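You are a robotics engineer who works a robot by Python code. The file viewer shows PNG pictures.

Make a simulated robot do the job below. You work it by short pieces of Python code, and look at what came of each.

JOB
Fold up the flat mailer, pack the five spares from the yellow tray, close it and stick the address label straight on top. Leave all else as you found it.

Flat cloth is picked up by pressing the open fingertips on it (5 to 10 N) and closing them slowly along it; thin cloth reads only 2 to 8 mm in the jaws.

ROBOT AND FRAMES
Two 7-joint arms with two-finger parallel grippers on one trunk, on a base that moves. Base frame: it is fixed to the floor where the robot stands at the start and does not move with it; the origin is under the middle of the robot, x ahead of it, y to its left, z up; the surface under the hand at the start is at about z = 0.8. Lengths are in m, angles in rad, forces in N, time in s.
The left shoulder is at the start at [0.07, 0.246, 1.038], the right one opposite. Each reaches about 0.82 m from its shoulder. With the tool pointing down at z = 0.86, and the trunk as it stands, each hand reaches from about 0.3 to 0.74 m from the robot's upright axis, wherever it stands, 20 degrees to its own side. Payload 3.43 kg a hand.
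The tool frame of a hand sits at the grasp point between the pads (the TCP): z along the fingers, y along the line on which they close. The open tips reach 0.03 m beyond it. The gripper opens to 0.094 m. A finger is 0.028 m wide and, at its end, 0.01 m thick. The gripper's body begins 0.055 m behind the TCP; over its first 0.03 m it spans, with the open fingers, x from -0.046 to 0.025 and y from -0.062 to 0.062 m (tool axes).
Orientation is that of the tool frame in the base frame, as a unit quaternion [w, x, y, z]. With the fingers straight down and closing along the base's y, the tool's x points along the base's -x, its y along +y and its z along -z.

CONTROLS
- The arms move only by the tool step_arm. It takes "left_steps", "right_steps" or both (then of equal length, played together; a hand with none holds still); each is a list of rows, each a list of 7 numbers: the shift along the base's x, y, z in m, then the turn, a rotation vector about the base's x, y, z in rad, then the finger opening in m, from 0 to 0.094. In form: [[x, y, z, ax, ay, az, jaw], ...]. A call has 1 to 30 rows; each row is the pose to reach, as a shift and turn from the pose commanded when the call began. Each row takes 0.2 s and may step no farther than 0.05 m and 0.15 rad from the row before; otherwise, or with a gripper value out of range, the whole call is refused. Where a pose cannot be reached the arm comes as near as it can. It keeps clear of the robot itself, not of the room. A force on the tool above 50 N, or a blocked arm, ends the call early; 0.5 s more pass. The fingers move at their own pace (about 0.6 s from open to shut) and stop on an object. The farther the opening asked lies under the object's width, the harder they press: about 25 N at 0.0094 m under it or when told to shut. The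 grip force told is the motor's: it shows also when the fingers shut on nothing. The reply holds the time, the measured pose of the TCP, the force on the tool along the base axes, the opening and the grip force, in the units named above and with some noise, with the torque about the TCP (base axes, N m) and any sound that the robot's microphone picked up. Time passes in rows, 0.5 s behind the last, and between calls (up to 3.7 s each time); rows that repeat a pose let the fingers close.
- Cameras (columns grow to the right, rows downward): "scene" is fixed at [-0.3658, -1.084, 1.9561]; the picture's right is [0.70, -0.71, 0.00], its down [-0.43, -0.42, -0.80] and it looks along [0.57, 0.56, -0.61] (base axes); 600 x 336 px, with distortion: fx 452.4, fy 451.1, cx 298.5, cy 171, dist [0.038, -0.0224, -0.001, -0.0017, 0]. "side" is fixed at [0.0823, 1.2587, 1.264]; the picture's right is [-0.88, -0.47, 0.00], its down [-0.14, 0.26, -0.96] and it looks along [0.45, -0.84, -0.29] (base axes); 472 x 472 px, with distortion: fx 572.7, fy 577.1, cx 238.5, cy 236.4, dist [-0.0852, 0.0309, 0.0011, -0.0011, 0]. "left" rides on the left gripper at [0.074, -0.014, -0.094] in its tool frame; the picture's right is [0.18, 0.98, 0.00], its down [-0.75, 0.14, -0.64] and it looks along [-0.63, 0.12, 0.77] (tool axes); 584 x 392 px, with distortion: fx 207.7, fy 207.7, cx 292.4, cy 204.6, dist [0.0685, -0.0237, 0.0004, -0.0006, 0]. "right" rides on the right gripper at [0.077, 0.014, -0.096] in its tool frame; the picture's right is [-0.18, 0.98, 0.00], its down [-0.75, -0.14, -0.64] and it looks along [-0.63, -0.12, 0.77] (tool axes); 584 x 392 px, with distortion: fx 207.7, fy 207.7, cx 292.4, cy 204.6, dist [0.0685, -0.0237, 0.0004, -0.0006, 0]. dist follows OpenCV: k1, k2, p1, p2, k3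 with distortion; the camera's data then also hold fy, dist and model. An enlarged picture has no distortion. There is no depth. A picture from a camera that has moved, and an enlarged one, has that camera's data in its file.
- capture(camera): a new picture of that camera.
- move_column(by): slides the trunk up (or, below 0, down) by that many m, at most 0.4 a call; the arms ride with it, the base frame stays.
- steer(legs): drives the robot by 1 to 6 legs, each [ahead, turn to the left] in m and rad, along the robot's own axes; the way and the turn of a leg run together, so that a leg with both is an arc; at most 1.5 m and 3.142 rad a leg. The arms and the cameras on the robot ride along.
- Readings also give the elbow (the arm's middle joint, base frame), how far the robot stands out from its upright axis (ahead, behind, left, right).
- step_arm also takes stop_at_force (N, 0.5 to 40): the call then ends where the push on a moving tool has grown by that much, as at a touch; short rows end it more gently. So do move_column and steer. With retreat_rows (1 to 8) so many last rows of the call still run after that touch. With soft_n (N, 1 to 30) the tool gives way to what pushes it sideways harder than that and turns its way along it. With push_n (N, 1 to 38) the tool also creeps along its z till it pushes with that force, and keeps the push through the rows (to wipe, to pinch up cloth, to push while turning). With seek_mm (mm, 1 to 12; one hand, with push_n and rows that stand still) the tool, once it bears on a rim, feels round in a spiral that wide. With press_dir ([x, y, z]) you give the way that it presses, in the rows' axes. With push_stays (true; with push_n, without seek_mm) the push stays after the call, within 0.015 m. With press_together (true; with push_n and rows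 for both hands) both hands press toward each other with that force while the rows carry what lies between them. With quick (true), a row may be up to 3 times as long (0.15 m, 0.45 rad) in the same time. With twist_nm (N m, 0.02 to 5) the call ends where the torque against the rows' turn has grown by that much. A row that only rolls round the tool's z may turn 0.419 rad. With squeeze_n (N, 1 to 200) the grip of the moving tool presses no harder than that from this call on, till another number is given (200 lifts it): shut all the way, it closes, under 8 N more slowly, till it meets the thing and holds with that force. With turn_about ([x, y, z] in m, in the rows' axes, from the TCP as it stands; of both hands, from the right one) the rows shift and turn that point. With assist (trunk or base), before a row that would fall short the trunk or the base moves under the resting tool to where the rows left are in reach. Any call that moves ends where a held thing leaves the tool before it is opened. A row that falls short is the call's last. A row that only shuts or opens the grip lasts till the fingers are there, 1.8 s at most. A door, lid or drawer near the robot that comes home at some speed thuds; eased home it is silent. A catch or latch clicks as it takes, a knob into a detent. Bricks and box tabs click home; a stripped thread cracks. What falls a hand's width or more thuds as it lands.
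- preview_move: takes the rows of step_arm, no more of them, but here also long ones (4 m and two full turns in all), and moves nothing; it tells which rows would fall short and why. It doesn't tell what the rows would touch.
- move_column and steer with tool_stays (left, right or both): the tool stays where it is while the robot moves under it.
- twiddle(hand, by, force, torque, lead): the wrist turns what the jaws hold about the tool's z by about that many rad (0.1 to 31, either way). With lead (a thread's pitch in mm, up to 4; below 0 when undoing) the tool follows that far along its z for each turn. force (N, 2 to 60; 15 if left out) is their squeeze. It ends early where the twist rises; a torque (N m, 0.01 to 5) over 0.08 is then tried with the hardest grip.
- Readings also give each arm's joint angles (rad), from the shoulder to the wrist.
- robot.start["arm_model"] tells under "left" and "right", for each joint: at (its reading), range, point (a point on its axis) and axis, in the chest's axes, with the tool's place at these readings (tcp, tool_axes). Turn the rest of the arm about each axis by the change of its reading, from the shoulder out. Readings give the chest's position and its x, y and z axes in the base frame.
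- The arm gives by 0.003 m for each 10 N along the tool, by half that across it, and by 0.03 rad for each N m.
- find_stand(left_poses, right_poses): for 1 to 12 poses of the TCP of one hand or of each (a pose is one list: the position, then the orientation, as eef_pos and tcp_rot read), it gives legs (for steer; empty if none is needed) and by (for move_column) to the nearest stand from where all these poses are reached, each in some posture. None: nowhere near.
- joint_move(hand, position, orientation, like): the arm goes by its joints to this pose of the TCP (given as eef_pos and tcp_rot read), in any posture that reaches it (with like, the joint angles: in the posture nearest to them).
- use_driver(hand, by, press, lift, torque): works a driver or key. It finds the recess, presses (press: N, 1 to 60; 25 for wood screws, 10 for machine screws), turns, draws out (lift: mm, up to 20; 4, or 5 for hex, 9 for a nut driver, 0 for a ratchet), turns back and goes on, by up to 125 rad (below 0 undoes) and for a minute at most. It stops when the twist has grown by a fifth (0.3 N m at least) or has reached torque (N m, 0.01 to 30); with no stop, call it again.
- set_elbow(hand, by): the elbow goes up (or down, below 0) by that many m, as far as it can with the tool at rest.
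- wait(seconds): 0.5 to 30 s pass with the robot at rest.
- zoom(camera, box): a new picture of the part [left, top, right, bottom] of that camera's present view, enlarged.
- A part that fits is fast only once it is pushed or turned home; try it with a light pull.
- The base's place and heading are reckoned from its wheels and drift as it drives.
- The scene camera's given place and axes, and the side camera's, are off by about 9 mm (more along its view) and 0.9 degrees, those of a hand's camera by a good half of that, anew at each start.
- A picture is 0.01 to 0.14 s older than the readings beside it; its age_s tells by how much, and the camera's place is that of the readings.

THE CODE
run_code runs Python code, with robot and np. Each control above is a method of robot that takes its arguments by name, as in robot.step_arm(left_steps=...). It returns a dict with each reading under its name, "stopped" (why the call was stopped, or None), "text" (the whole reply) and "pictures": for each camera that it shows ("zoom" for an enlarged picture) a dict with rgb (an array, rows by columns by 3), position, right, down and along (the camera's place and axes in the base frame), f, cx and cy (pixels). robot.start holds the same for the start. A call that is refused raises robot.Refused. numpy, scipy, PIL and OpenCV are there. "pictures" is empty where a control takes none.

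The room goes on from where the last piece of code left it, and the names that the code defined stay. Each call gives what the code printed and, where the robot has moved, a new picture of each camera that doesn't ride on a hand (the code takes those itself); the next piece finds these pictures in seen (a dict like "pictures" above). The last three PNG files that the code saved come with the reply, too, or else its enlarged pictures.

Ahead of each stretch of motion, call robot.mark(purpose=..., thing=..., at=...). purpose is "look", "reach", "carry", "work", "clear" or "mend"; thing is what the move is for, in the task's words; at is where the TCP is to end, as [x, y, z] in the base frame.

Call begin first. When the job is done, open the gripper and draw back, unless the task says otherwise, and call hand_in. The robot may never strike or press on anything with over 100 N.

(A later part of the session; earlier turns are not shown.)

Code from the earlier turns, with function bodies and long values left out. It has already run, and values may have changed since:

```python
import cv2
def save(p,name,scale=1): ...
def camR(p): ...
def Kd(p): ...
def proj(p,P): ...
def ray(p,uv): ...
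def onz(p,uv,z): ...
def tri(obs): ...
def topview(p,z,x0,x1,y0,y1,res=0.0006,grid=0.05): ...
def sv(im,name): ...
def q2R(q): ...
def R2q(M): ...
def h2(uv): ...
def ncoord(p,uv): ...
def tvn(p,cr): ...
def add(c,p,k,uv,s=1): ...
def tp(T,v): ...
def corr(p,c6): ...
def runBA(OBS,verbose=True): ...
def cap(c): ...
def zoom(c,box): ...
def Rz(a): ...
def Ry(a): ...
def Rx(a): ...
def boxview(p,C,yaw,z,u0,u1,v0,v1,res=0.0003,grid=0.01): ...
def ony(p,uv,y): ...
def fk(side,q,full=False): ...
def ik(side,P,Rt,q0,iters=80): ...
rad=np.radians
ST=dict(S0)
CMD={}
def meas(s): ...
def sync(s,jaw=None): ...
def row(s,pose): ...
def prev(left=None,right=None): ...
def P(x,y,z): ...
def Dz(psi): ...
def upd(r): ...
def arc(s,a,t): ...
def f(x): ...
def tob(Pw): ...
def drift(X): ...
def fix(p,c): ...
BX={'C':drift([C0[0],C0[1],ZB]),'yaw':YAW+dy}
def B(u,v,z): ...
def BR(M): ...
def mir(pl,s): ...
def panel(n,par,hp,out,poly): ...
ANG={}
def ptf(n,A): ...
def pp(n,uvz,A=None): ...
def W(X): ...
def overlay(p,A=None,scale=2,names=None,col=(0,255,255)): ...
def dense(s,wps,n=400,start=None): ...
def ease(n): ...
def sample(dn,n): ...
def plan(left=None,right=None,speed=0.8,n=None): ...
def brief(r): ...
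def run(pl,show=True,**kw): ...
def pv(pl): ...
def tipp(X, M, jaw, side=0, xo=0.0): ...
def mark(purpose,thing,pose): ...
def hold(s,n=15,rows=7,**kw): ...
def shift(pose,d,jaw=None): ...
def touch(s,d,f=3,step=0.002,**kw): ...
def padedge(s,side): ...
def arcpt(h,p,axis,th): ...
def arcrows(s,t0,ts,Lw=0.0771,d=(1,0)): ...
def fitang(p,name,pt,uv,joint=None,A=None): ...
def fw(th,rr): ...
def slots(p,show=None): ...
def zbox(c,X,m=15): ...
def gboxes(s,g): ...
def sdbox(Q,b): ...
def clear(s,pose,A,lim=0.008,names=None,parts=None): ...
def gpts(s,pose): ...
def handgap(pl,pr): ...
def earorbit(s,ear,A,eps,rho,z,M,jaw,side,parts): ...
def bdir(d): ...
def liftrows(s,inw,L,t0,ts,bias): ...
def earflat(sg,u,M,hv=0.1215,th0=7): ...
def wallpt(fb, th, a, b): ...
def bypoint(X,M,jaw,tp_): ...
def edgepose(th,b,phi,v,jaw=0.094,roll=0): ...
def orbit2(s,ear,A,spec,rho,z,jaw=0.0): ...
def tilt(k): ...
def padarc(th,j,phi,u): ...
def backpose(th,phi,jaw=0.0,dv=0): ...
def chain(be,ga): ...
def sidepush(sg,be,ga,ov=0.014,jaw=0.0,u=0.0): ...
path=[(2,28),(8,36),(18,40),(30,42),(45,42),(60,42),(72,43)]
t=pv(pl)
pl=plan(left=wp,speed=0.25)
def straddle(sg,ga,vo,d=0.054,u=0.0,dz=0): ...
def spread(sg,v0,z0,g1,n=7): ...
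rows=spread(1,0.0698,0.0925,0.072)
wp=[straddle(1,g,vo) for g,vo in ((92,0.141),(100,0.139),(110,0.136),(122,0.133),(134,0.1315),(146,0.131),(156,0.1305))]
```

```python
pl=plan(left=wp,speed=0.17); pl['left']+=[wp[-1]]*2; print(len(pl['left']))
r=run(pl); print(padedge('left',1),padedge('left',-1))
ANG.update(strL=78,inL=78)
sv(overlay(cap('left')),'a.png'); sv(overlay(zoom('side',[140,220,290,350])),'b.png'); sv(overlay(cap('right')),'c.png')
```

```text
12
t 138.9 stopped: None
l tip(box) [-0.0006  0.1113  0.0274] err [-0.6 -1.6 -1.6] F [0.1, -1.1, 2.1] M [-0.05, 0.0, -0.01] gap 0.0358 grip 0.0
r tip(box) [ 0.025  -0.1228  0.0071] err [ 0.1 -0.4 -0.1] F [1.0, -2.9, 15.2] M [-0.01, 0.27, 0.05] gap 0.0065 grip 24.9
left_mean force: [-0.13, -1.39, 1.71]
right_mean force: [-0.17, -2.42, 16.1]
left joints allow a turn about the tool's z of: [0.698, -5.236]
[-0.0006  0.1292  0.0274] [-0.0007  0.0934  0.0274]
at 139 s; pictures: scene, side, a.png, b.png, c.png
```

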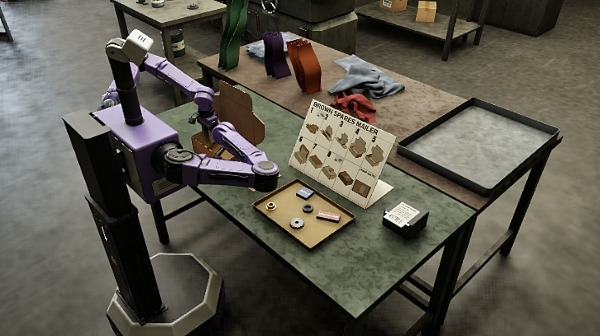

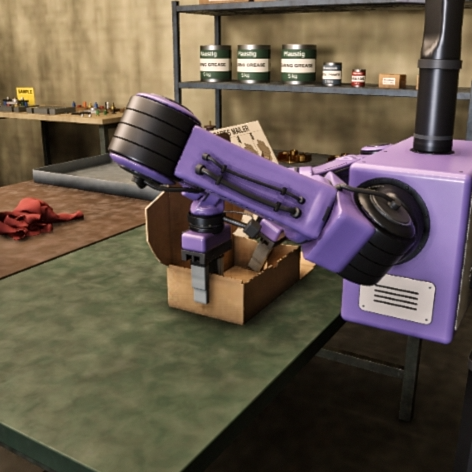

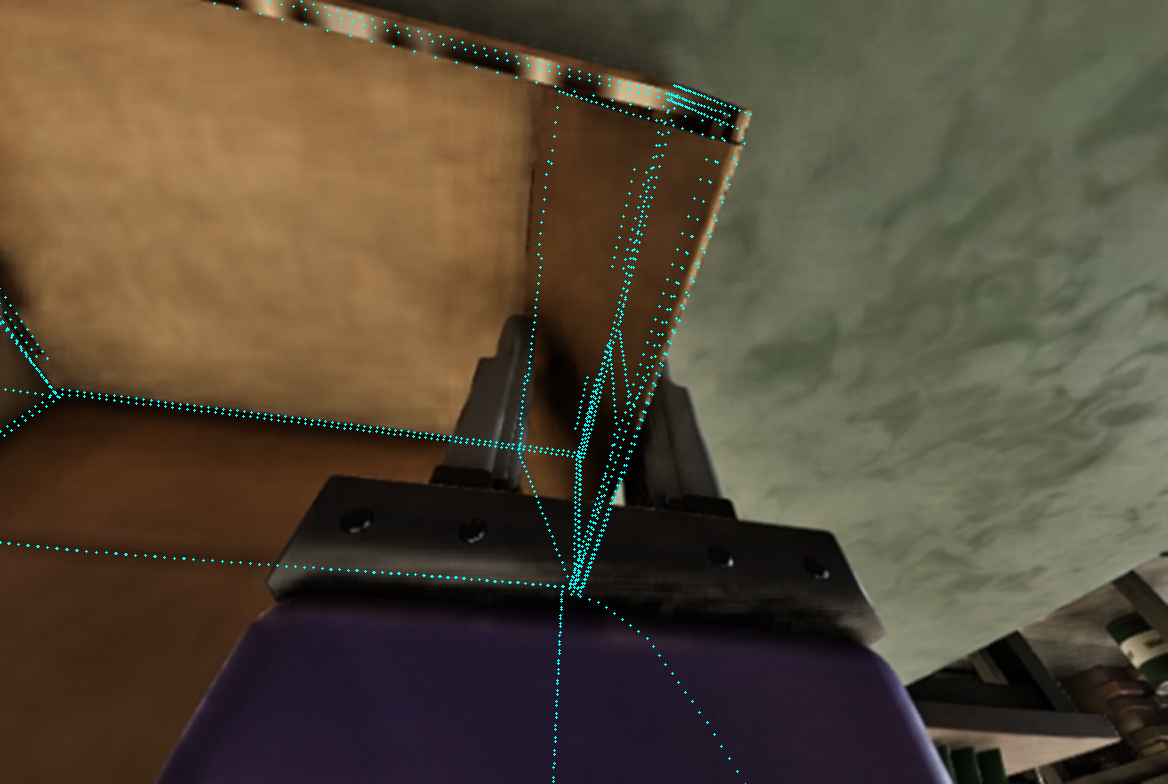

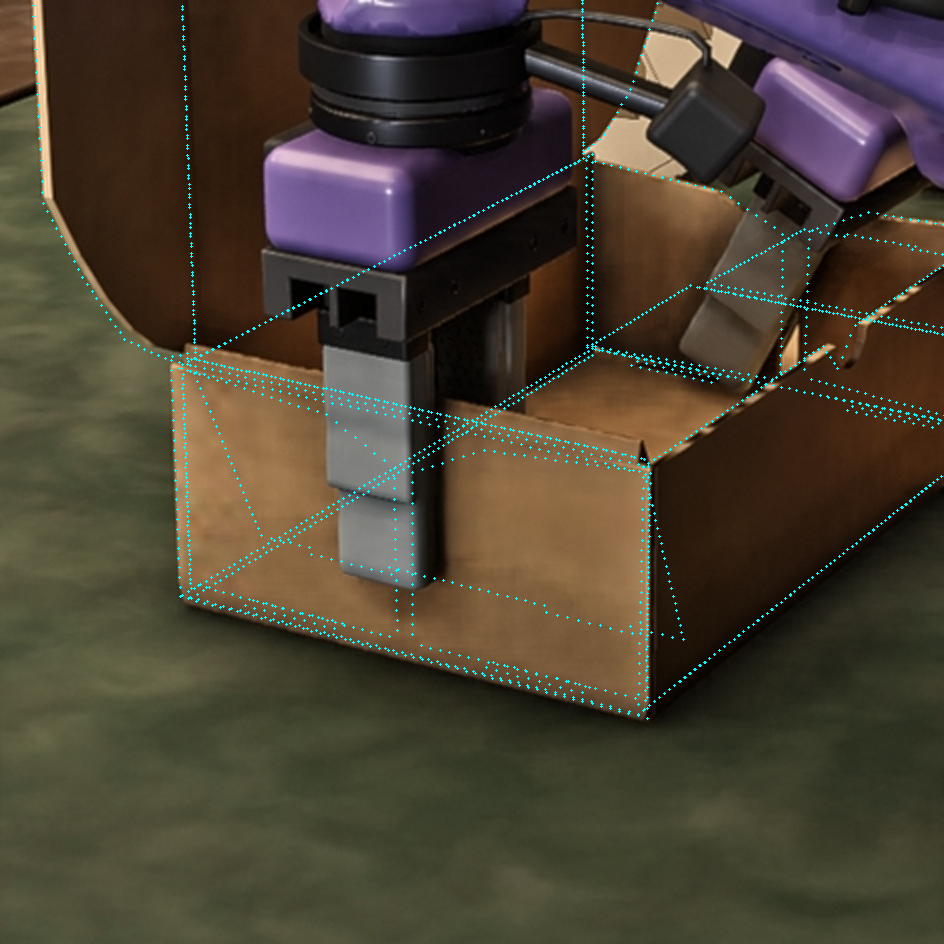

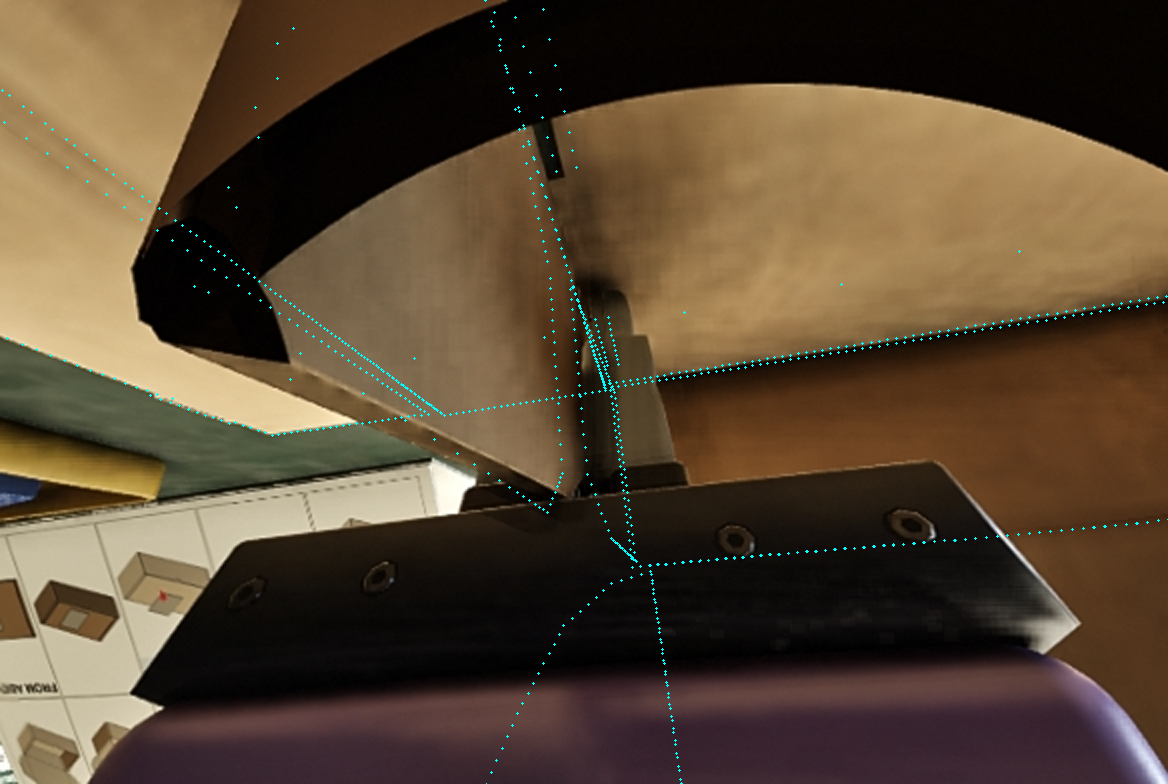

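```python
wp=[tipp((0,0.1165,0.026),Dz(0),0.028),tipp((0,0.1195,0.024),Dz(0),0.021),tipp((0,0.1218,0.022),Dz(0),0.015),tipp((0,0.1228,0.021),Dz(0),0.008),tipp((0,0.1228,0.020),Dz(0),0.0)]
rows=wp+[wp[-1]]*2
r=run({'left':rows}); print(padedge('left',1),padedge('left',-1))
ANG.update(strL=90,inL=90)
sv(overlay(cap('left')),'a.png'); save(zoom('side',[160,250,260,330]),'b.png',2)
```

```text
t 140.4 stopped: None
l tip(box) [-0.0005  0.1202  0.0231] err [-0.6 -2.5  3.1] F [0.1, 1.3, 13.2] M [-0.05, -0.06, -0.05] gap 0.0137 grip 23.6
r tip(box) [ 0.025  -0.1228  0.0071] err [ 0.1 -0.4 -0.1] F [1.5, -3.4, 14.4] M [0.04, 0.31, 0.02] gap 0.0065 grip 24.9
left_mean force: [0.98, 0.84, 13.52]
right_mean force: [0.88, -2.61, 15.17]
left joints allow a turn about the tool's z of: [0.698, -6.109]
[-0.0005  0.127   0.0231] [-0.0005  0.1133  0.0231]
at 141 s; pictures: scene, side, a.png, b.png
```

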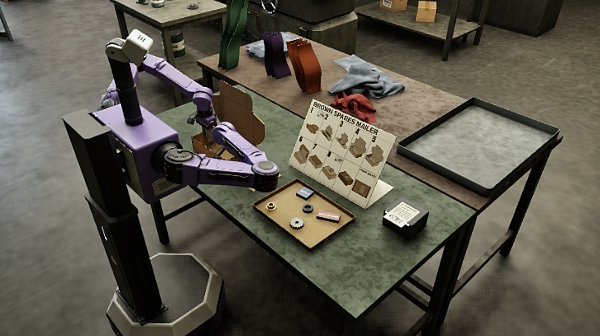

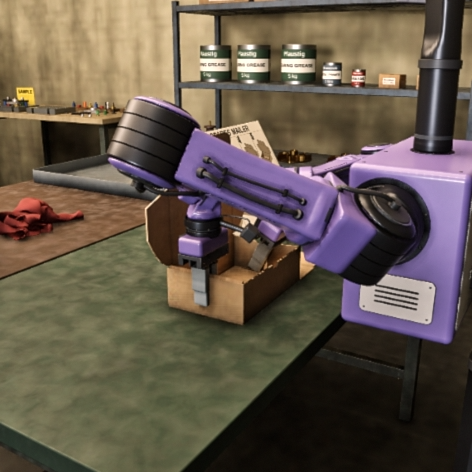

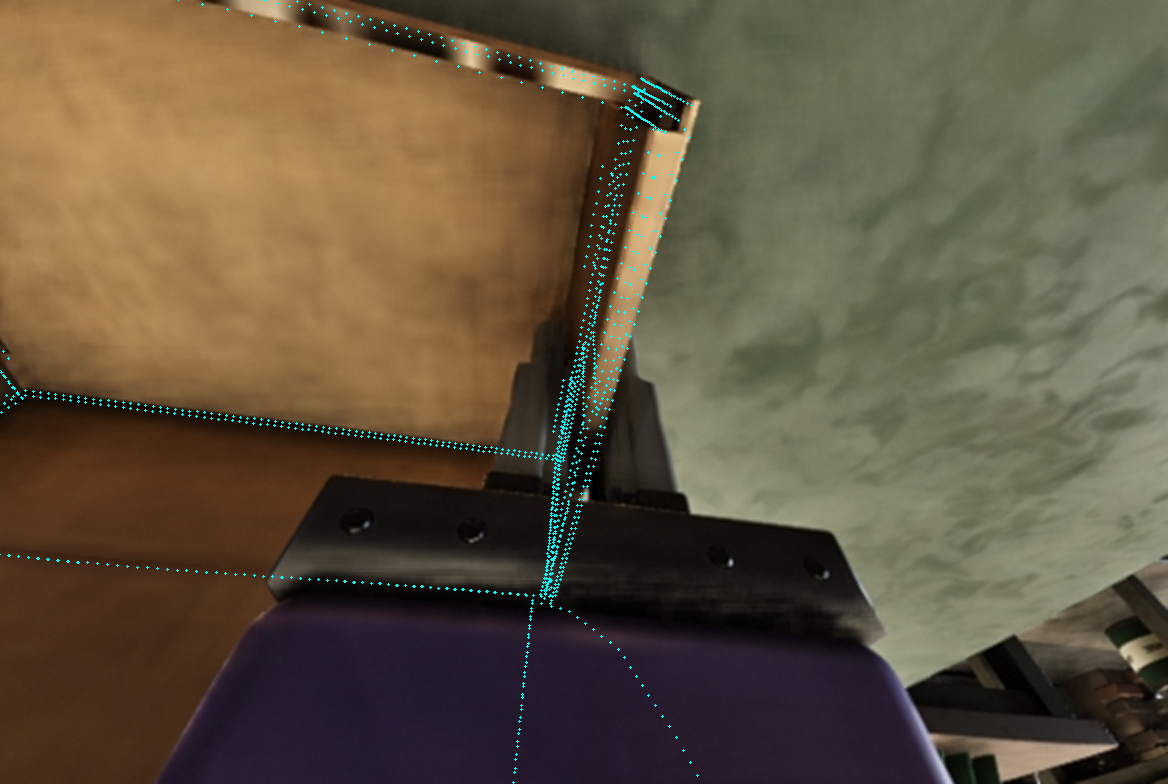

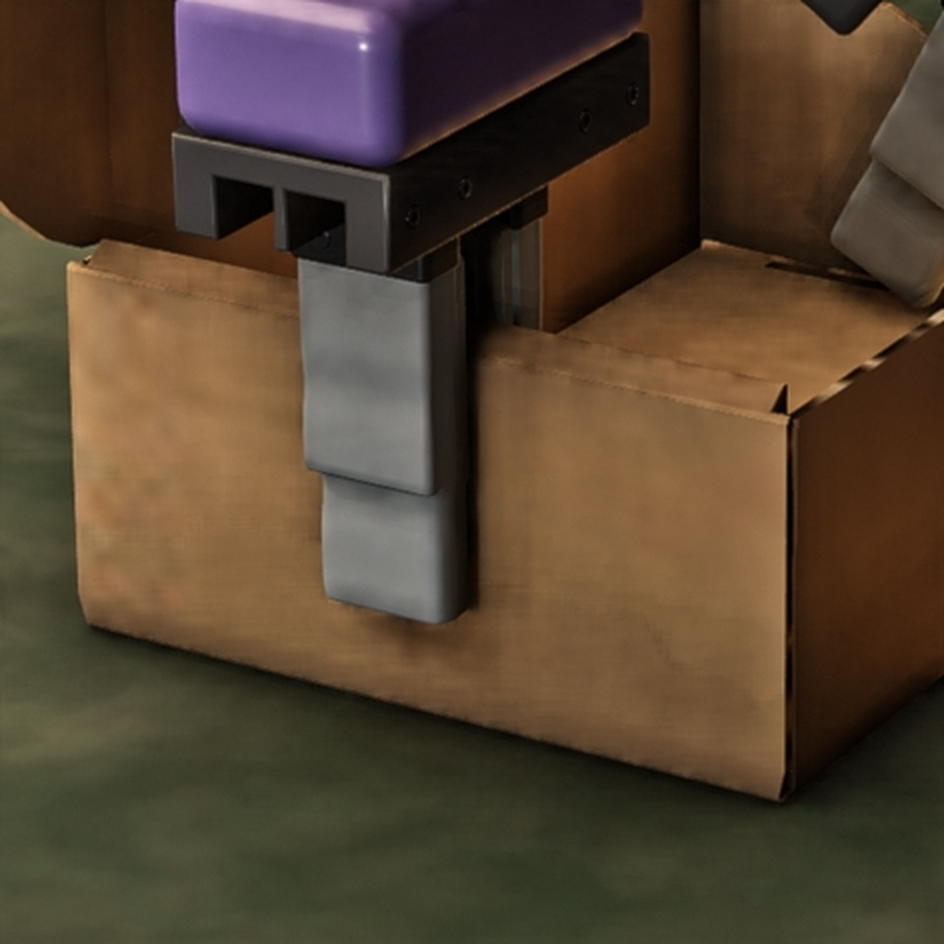

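```python
print(CMD); print(BX)
p=cap('left'); save(p,'l.png',2)
p=cap('right'); save(p,'r.png',2)
p=zbox('side',[(-0.1,0.14,0),(0.1,0.14,0.12),(-0.1,-0.14,0),(0.1,-0.14,0.12)],20); save(p,'s.png',1)
```

```text
{'left': (array([0.6   , 0.4271, 0.853 ]), array([[-0.9997,  0.0244,  0.    ],
       [ 0.0244,  0.9997,  0.    ],
       [ 0.    ,  0.    , -1.    ]]), 0.0), 'right': (array([0.605 , 0.1817, 0.8368]), array([[-0.8882,  0.0306,  0.4584],
       [ 0.0277,  0.9995, -0.0129],
       [-0.4585,  0.0012, -0.8887]]), 0.0)}
{'C': array([0.597 , 0.3043, 0.803 ]), 'yaw': np.float64(-0.0244009285604618)}
at 141 s; pictures: l.png, r.png, s.png
```

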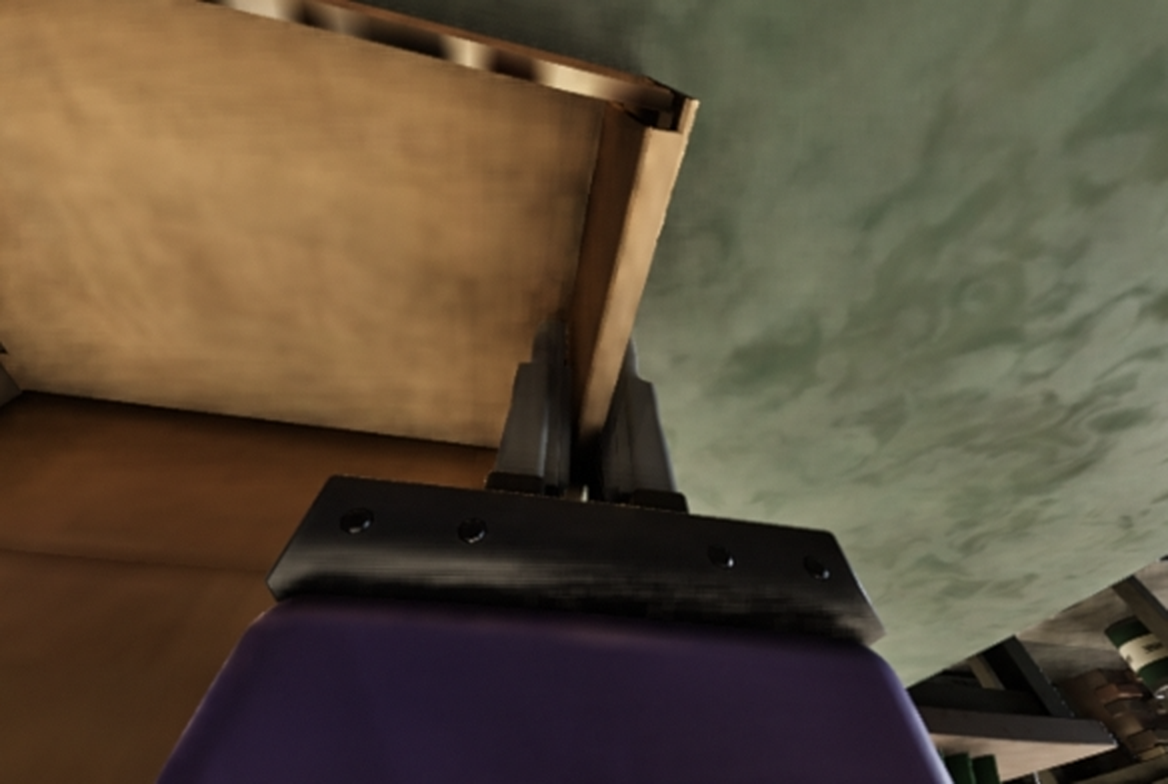

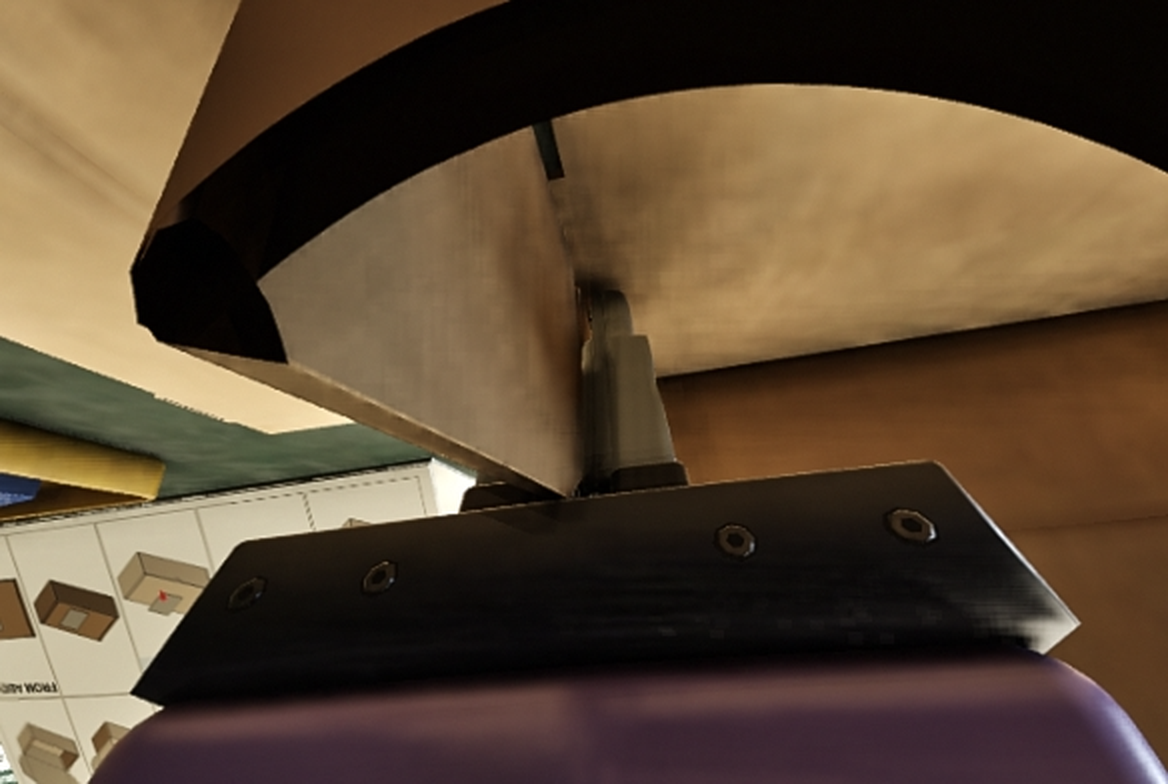

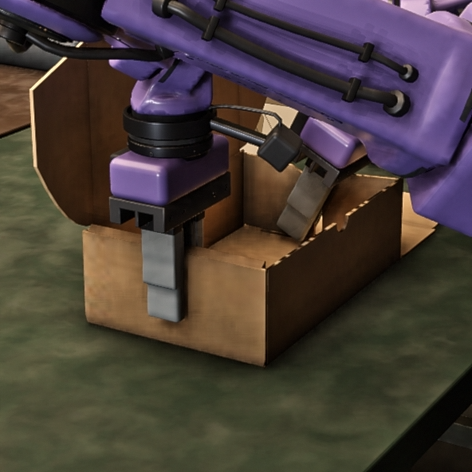

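```python
print(ST['left_contact_force'],ST['left_moment'],ST['left_finger_gap'])
p=zoom('left',[265,25,365,175]); save(p,'a.png',2)
im=np.clip((p['rgb']/255.)**0.5*255,0,255).astype(np.uint8)
im=cv2.resize(im,None,fx=2,fy=2,interpolation=cv2.INTER_CUBIC)
for v,c in((0.1175,(0,255,255)),(0.1205,(255,0,255)),(0.1145,(0,255,0))):
    X=W([(u,v,0) for u in np.arange(-0.08,0.0,0.01)])
    for q in (proj(p,X)+0.5)*2-0.5: cv2.circle(im,(int(q[0]),int(q[1])),2,c,-1)
sv(im,'b.png')
print(p['rgb'].shape, tob(p['position']))
p=zbox('side',[(-0.09,0.125,0),(0.09,0.125,0.09),(-0.09,0.125,0.09),(0.09,0.125,0)],4); save(p,'s.png',2)
```

```text
[0.1, 1.3, 13.2] [-0.05, -0.06, -0.05] 0.0137
(391, 584, 3) [[-0.0863  0.1067  0.1563]]
at 141 s; pictures: a.png, b.png, s.png
```

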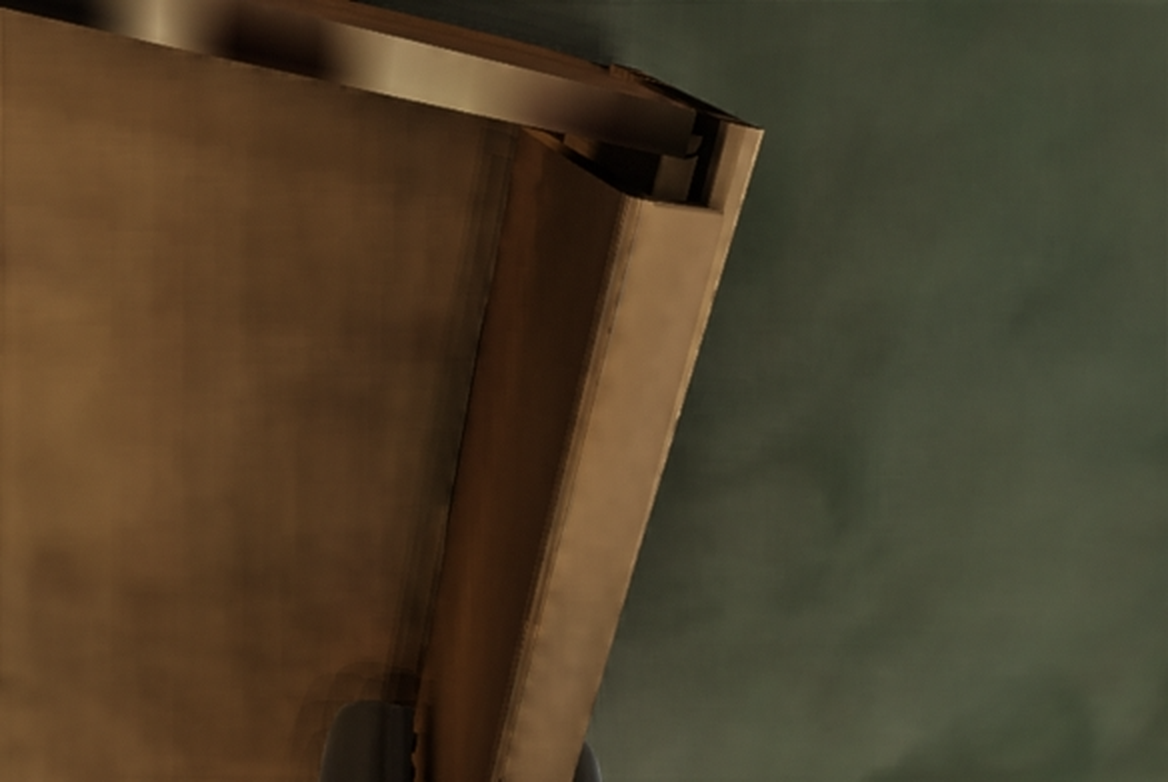

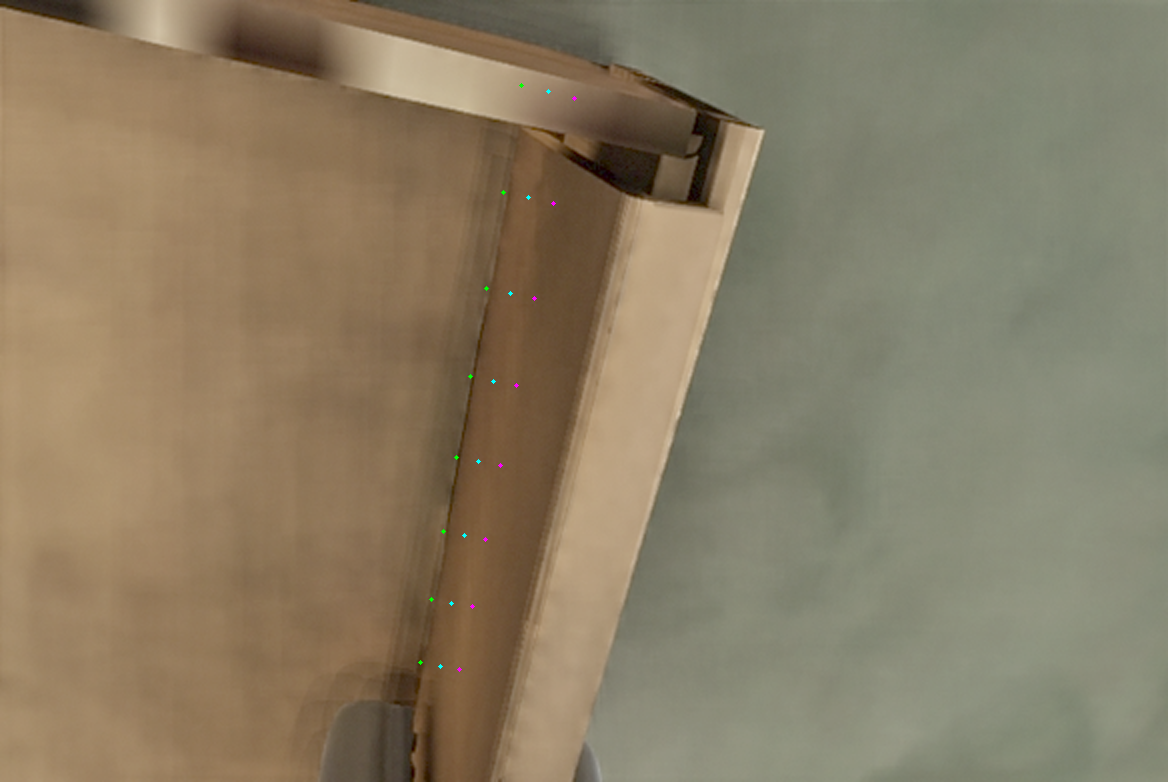

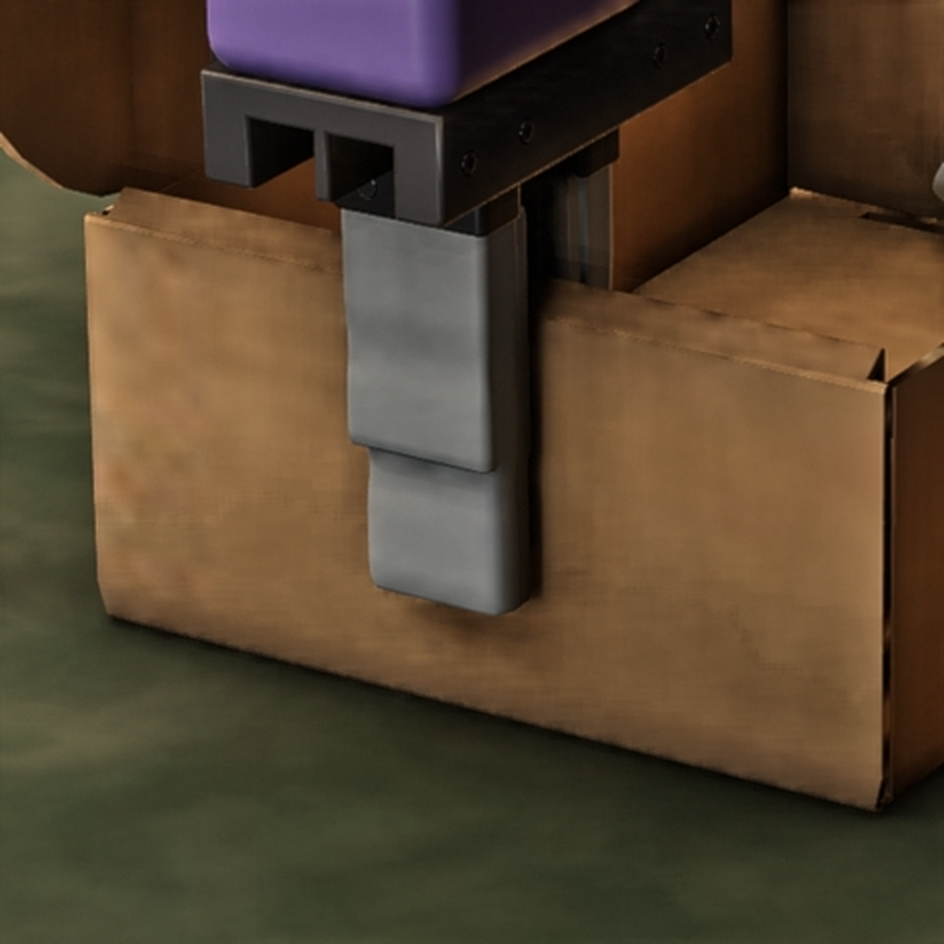

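```python
def MP(th): return Ry(rad(-th))@Dz(0)
print(MP(28).round(3))
A=dict(ANG,strL=55,inL=123)
for u in (0.0,0.01,0.02):
  for z in (0.014,0.010,0.007):
    q=tipp((u,0.1205,z),MP(28),0.018); print(u,z,clear('left',q,A,0.006))
```

```text
[[-0.883  0.     0.469]
 [ 0.     1.     0.   ]
 [-0.469  0.    -0.883]]
0.0 0.014 [('ebL', 'tipp', 4.1), ('ebL', 'finp', 5.4), ('efL', 'tipp', 1.4), ('efL', 'finp', 1.4), ('efL', 'carp', 3.6), ('efL', 'house', 3.5), ('outL', 'tipp', 3.0), ('outL', 'finp', 3.0), ('outL', 'carp', 3.0), ('outL', 'house', -0.4), ('strL', 'finp', 3.0), ('strL', 'carp', 3.0), ('strL', 'house', -3.3), ('inL', 'tipm', 4.6), ('inL', 'finm', 5.5), ('inL', 'house', -3.3)]
0.0 0.01 [('base', 'tipp', 5.2), ('base', 'tipm', 3.5), ('ebL', 'tipp', 4.1), ('ebL', 'finp', 5.4), ('efL', 'tipp', 1.4), ('efL', 'finp', 1.4), ('efL', 'carp', 3.2), ('efL', 'house', -0.1), ('outL', 'tipp', 3.0), ('outL', 'finp', 3.0), ('outL', 'carp', 3.0), ('outL', 'house', -3.7), ('strL', 'finp', 3.0), ('strL', 'carp', 3.0), ('strL', 'house', -5.8), ('inL', 'tipm', 4.4), ('inL', 'finm', 5.3), ('inL', 'house', -5.8)]
0.0 0.007 [('base', 'tipp', 3.4), ('base', 'tipm', 0.5), ('ebL', 'tipp', 4.1), ('ebL', 'finp', 5.3), ('efL', 'tipp', 1.4), ('efL', 'finp', 1.4), ('efL', 'carp', 2.9), ('efL', 'house', -2.7), ('outL', 'tipp', 3.0), ('outL', 'finp', 3.0), ('outL', 'carp', 3.0), ('outL', 'house', -5.5), ('strL', 'finp', 3.0), ('strL', 'carp', 3.0), ('strL', 'house', -8.5), ('inL', 'tipm', 4.4), ('inL', 'finm', 5.3), ('inL', 'house', -8.5)]
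0.01 0.014 [('ebL', 'tipp', 4.1), ('ebL', 'finp', 4.1), ('efL', 'tipp', 1.4), ('efL', 'finp', 1.4), ('efL', 'carp', 3.1), ('efL', 'house', 4.1), ('outL', 'tipp', 3.0), ('outL', 'finp', 3.0), ('outL', 'carp', 3.0), ('outL', 'house', -0.5), ('strL', 'finp', 3.0), ('strL', 'carp', 3.0), ('strL', 'house', -3.2), ('inL', 'tipm', 4.6), ('inL', 'finm', 5.4), ('inL', 'house', -3.2)]
0.01 0.01 [('base', 'tipp', 5.2), ('base', 'tipm', 3.6), ('ebL', 'tipp', 4.1), ('ebL', 'finp', 4.1), ('efL', 'tipp', 1.4), ('efL', 'finp', 1.4), ('efL', 'carp', 2.7), ('efL', 'house', 0.1), ('outL', 'tipp', 3.0), ('outL', 'finp', 3.0), ('outL', 'carp', 3.0), ('outL', 'house', -3.7), ('strL', 'finp', 3.0), ('strL', 'carp', 3.0), ('strL', 'house', -5.8), ('inL', 'tipm', 4.4), ('inL', 'finm', 5.3), ('inL', 'house', -5.8)]
0.01 0.007 [('base', 'tipp', 3.4), ('base', 'tipm', 0.8), ('ebL', 'tipp', 4.1), ('ebL', 'finp', 4.1), ('efL', 'tipp', 1.4), ('efL', 'finp', 1.4), ('efL', 'carp', 2.6), ('efL', 'house', -1.9), ('outL', 'tipp', 3.0), ('outL', 'finp', 3.0), ('outL', 'carp', 3.0), ('outL', 'house', -5.6), ('strL', 'finp', 3.0), ('strL', 'carp', 3.0), ('strL', 'house', -8.4), ('inL', 'tipm', 4.4), ('inL', 'finm', 5.3), ('inL', 'house', -8.4)]
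0.02 0.014 [('ebL', 'tipp', 4.1), ('ebL', 'finp', 4.1), ('efL', 'tipp', 1.4), ('efL', 'finp', 1.4), ('efL', 'carp', 2.7), ('efL', 'house', 4.7), ('outL', 'tipp', 3.0), ('outL', 'finp', 3.0), ('outL', 'carp', 3.0), ('outL', 'house', -0.5), ('outL', 'cam', 5.0), ('strL', 'finp', 3.0), ('strL', 'carp', 3.0), ('strL', 'house', -3.1), ('strL', 'cam', 4.9), ('inL', 'tipm', 4.6), ('inL', 'finm', 5.5), ('inL', 'house', -3.1), ('inL', 'cam', 4.9)]
0.02 0.01 [('base', 'tipp', 5.2), ('base', 'tipm', 3.5), ('front', 'cam', 2.6), ('ebL', 'tipp', 4.1), ('ebL', 'finp', 4.1), ('efL', 'tipp', 1.4), ('efL', 'finp', 1.4), ('efL', 'carp', 2.5), ('efL', 'house', 0.7), ('efL', 'cam', 4.4), ('outL', 'tipp', 3.0), ('outL', 'finp', 3.0), ('outL', 'carp', 3.0), ('outL', 'house', -3.6), ('outL', 'cam', 1.4), ('strL', 'finp', 3.0), ('strL', 'carp', 3.0), ('strL', 'house', -5.9), ('strL', 'cam', 4.2), ('inL', 'tipm', 4.4), ('inL', 'finm', 5.3), ('inL', 'house', -5.9), ('inL', 'cam', 4.2)]
0.02 0.007 [('base', 'tipp', 3.4), ('base', 'tipm', 0.5), ('front', 'cam', 0.8), ('ebL', 'tipp', 4.1), ('ebL', 'finp', 4.1), ('efL', 'tipp', 1.4), ('efL', 'finp', 1.4), ('efL', 'carp', 2.3), ('efL', 'house', -2.1), ('efL', 'cam', 1.9), ('outL', 'tipp', 3.0), ('outL', 'finp', 3.0), ('outL', 'carp', 3.0), ('outL', 'house', -5.7), ('outL', 'cam', 0.2), ('strL', 'finp', 3.0), ('strL', 'carp', 3.0), ('strL', 'house', -8.4), ('strL', 'cam', 4.1), ('inL', 'tipm', 4.4), ('inL', 'finm', 5.3), ('inL', 'house', -8.4), ('inL', 'cam', 4.3)]
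at 141 s; pictures: none, as the robot has not moved
```

```python
c0=CMD['left']
q1=tipp((0.008,0.1215,0.0185),MP(24),0.019)
pl=plan(left=[shift(c0,(0,0,0.002),0.019),q1],speed=0.6)
rows=[(c0[0],c0[1],0.019)]+[(a,b,0.019) for a,b,_ in pl['left']]+[(q1[0],q1[1],0.0)]
print(len(rows),prev(left=rows))
mark('work','left inner wall of the mailer',q1)
r=run({'left':rows})
p=zoom('left',[200,0,420,260]); save(p,'a.png',2)
p=zbox('side',[(-0.09,0.125,0),(0.09,0.125,0.09),(-0.09,0.125,0.09),(0.09,0.125,0)],4); save(p,'s.png',2)
```

```text
9 every row is in reach
t 144.6 stopped: None
l tip(box) [0.0063 0.1215 0.0172] err [-1.6  0.1 -1.2] F [0.3, 2.7, 1.7] M [-0.02, 0.08, -0.03] gap 0.0141 grip 25.2
r tip(box) [ 0.025  -0.1225  0.0071] err [ 0.1 -0.1 -0.1] F [-1.2, -3.8, 14.6] M [0.04, 0.15, 0.0] gap 0.0065 grip 25.0
left joints allow a turn about the tool's z of: [1.396, -6.283]
at 145 s; pictures: scene, side, a.png, s.png
```

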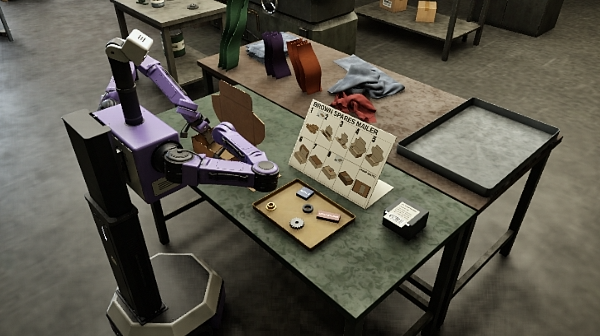

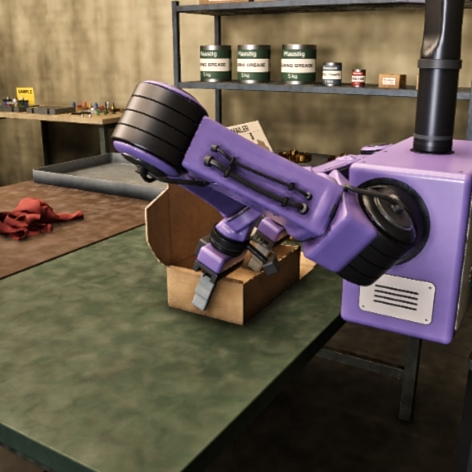

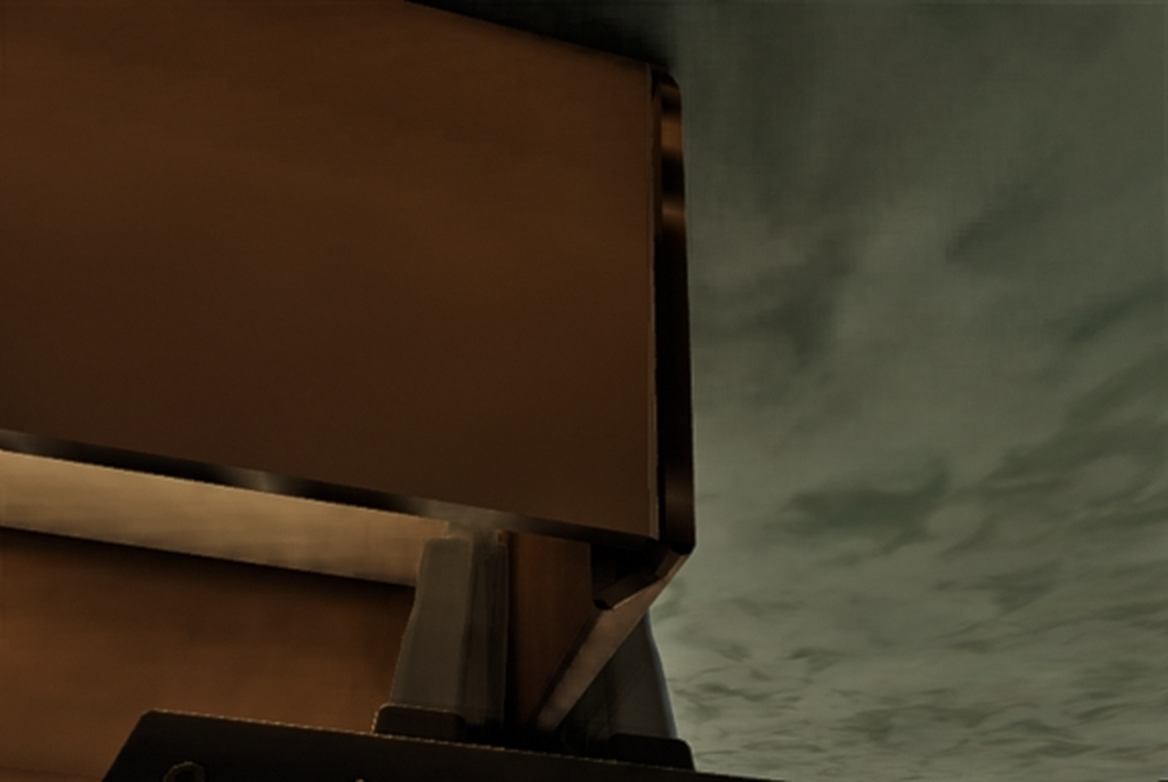

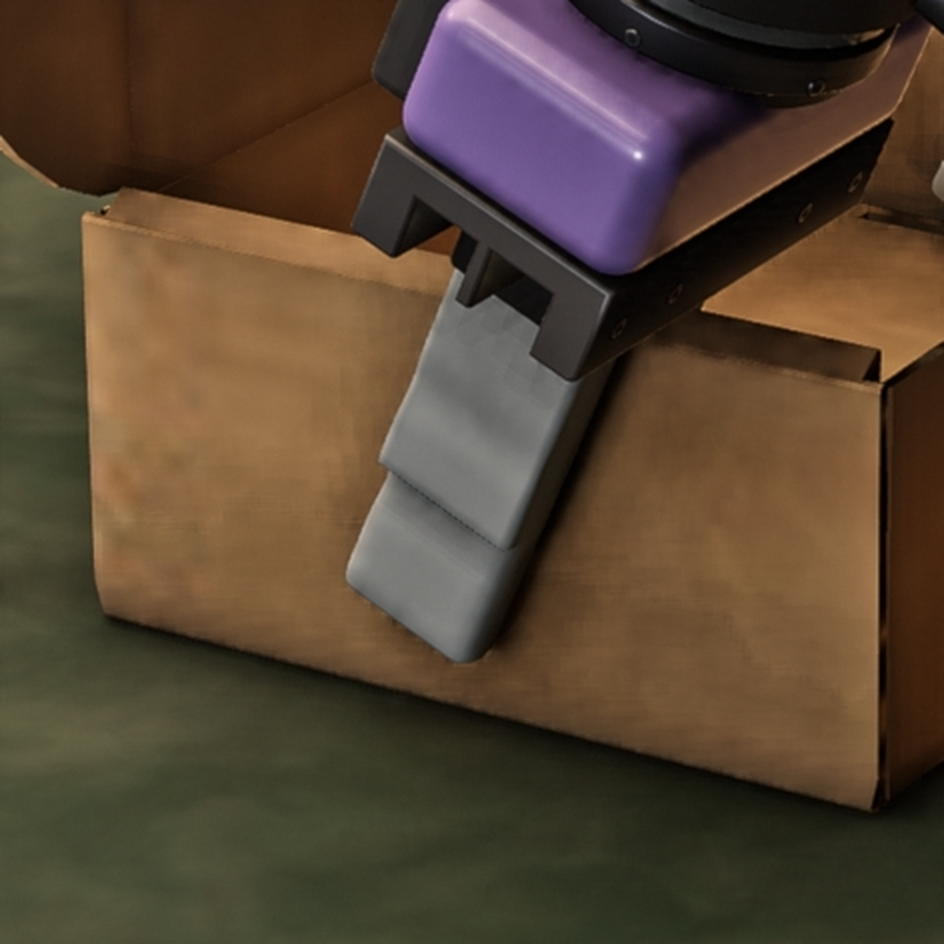

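```python
mark('work','top of the left inner wall',shift(CMD['left'],(0,0,-0.008)))
cL=CMD['left']
r=touch('left',(0,0,-0.018),f=30,step=0.003)
p=zoom('left',[260,120,380,260]); save(p,'a.png',2)
p=zbox('side',[(-0.09,0.125,0),(0.09,0.125,0.09),(-0.09,0.125,0.09),(0.09,0.125,0)],4); save(p,'s.png',2)
```

```text
t 147.1 stopped: stopped in row 6 (left hand): the force on the tool changed by as much as was asked; the commanded pose now lies on the row's line, as far along as the tool got
l tip(box) [0.0077 0.1218 0.0168] err [0. 0. 0.] F [-1.0, 4.6, 2.9] M [0.1, 0.18, -0.14] gap 0.0125 grip 25.3
r tip(box) [ 0.025  -0.1226  0.0071] err [ 0.1 -0.1 -0.1] F [1.1, -4.6, 17.2] M [0.01, 0.48, 0.02] gap 0.0065 grip 25.2
left joints allow a turn about the tool's z of: [1.396, -6.283]
stopped in row 6 (left hand): the force on the tool changed by as much as was asked; the commanded pose now lies on the row's line, as far along as the tool got
at 147 s; pictures: scene, side, a.png, s.png
```

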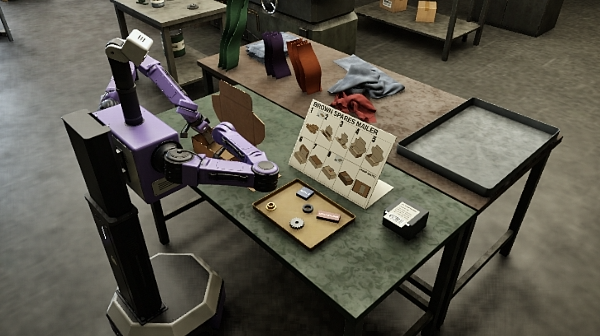

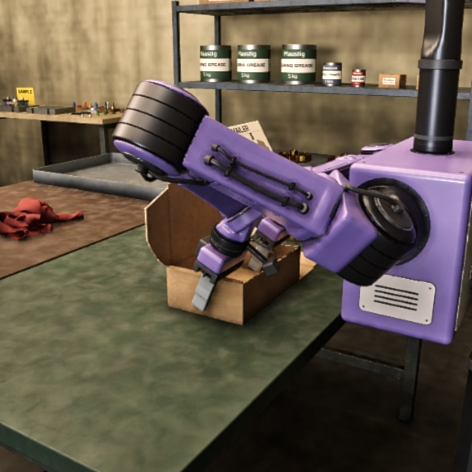

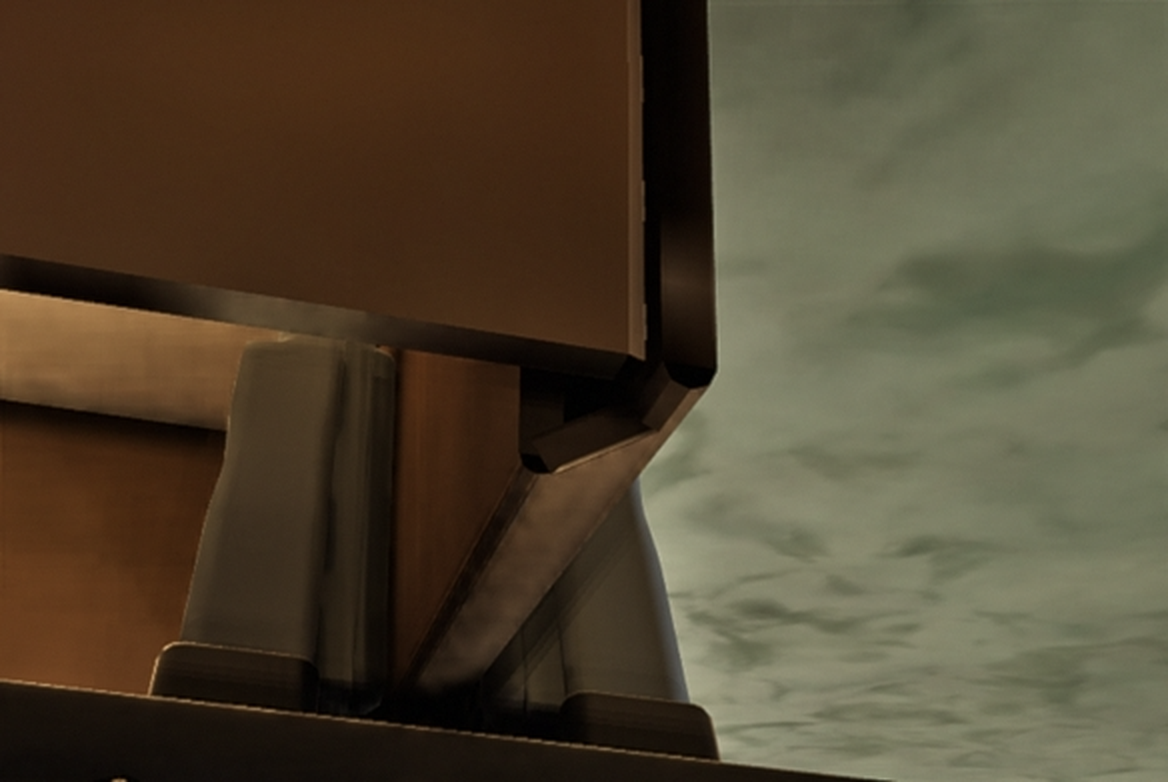

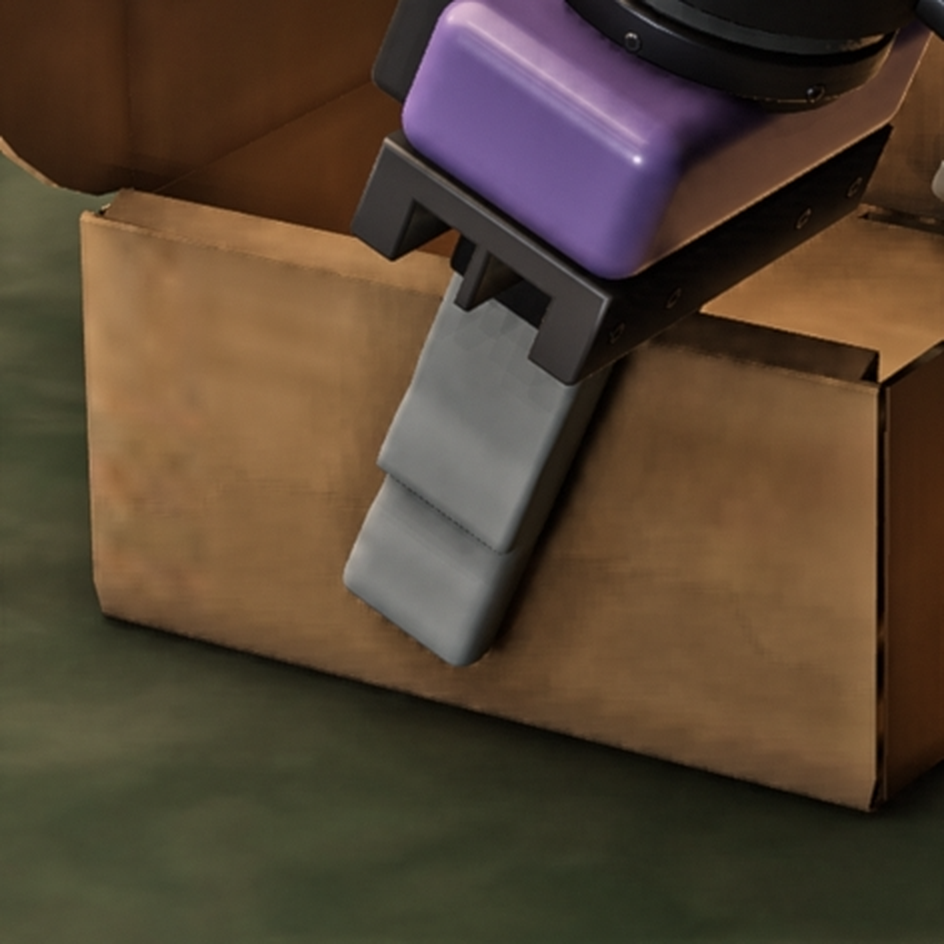

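```python
mark('work','top of the left inner wall',shift(CMD['left'],(0,0,-0.006)))
r=hold('left',n=34,rows=10,press_dir=[0,0,-1],squeeze_n=8)
print(r['text'][-600:])
p=zoom('left',[260,120,380,260]); save(p,'a.png',2)
p=zbox('side',[(-0.09,0.125,0),(0.09,0.125,0.09),(-0.09,0.125,0.09),(0.09,0.125,0)],4); save(p,'s.png',2)
```

```text
t 149.2 stopped: None
l tip(box) [0.006  0.1214 0.0074] err [0. 0. 0.] F [0.3, 11.3, 32.0] M [0.11, 0.88, 0.08] gap 0.0146 grip 9.4
r tip(box) [ 0.025  -0.1226  0.0071] err [ 0.1 -0.1 -0.1] F [4.5, -4.7, 16.1] M [0.07, 0.42, 0.02] gap 0.0065 grip 25.0
left_mean force: [0.45, 10.15, 24.16]
right_mean force: [2.89, -4.85, 16.21]
left joints allow a turn about the tool's z of: [1.571, -6.283]
 -4.7, 16.1]
right_mean force: [2.89, -4.85, 16.21]
right_still pressing with: 16
right_moment: [0.07, 0.42, 0.02]
right_finger_gap: 0.0065
right_gripper_force: 25.0
right_joint angles: [1.401, 0.892, 1.597, 2.351, -1.62, -1.829, 2.035]
right_elbow: [0.437, -0.1414, 1.0112]
left joints allow a turn about the tool's z of: [1.571, -6.283]
trunk travel left (down, up): [-0.622, 0.218]
robot x, y, heading: [0.1897, 0.3208, -0.045]
stands out: [0.45, 0.272, 0.482, 0.516]
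chest position: [0.1847, 0.3244, 1.0426]
chest axes: [[0.999, -0.0452, 0.0033], [0.0452, 0.999, -0.0006], [-0.0033, 0.0007, 1.0]]
at 149 s; pictures: scene, side, a.png, s.png
```

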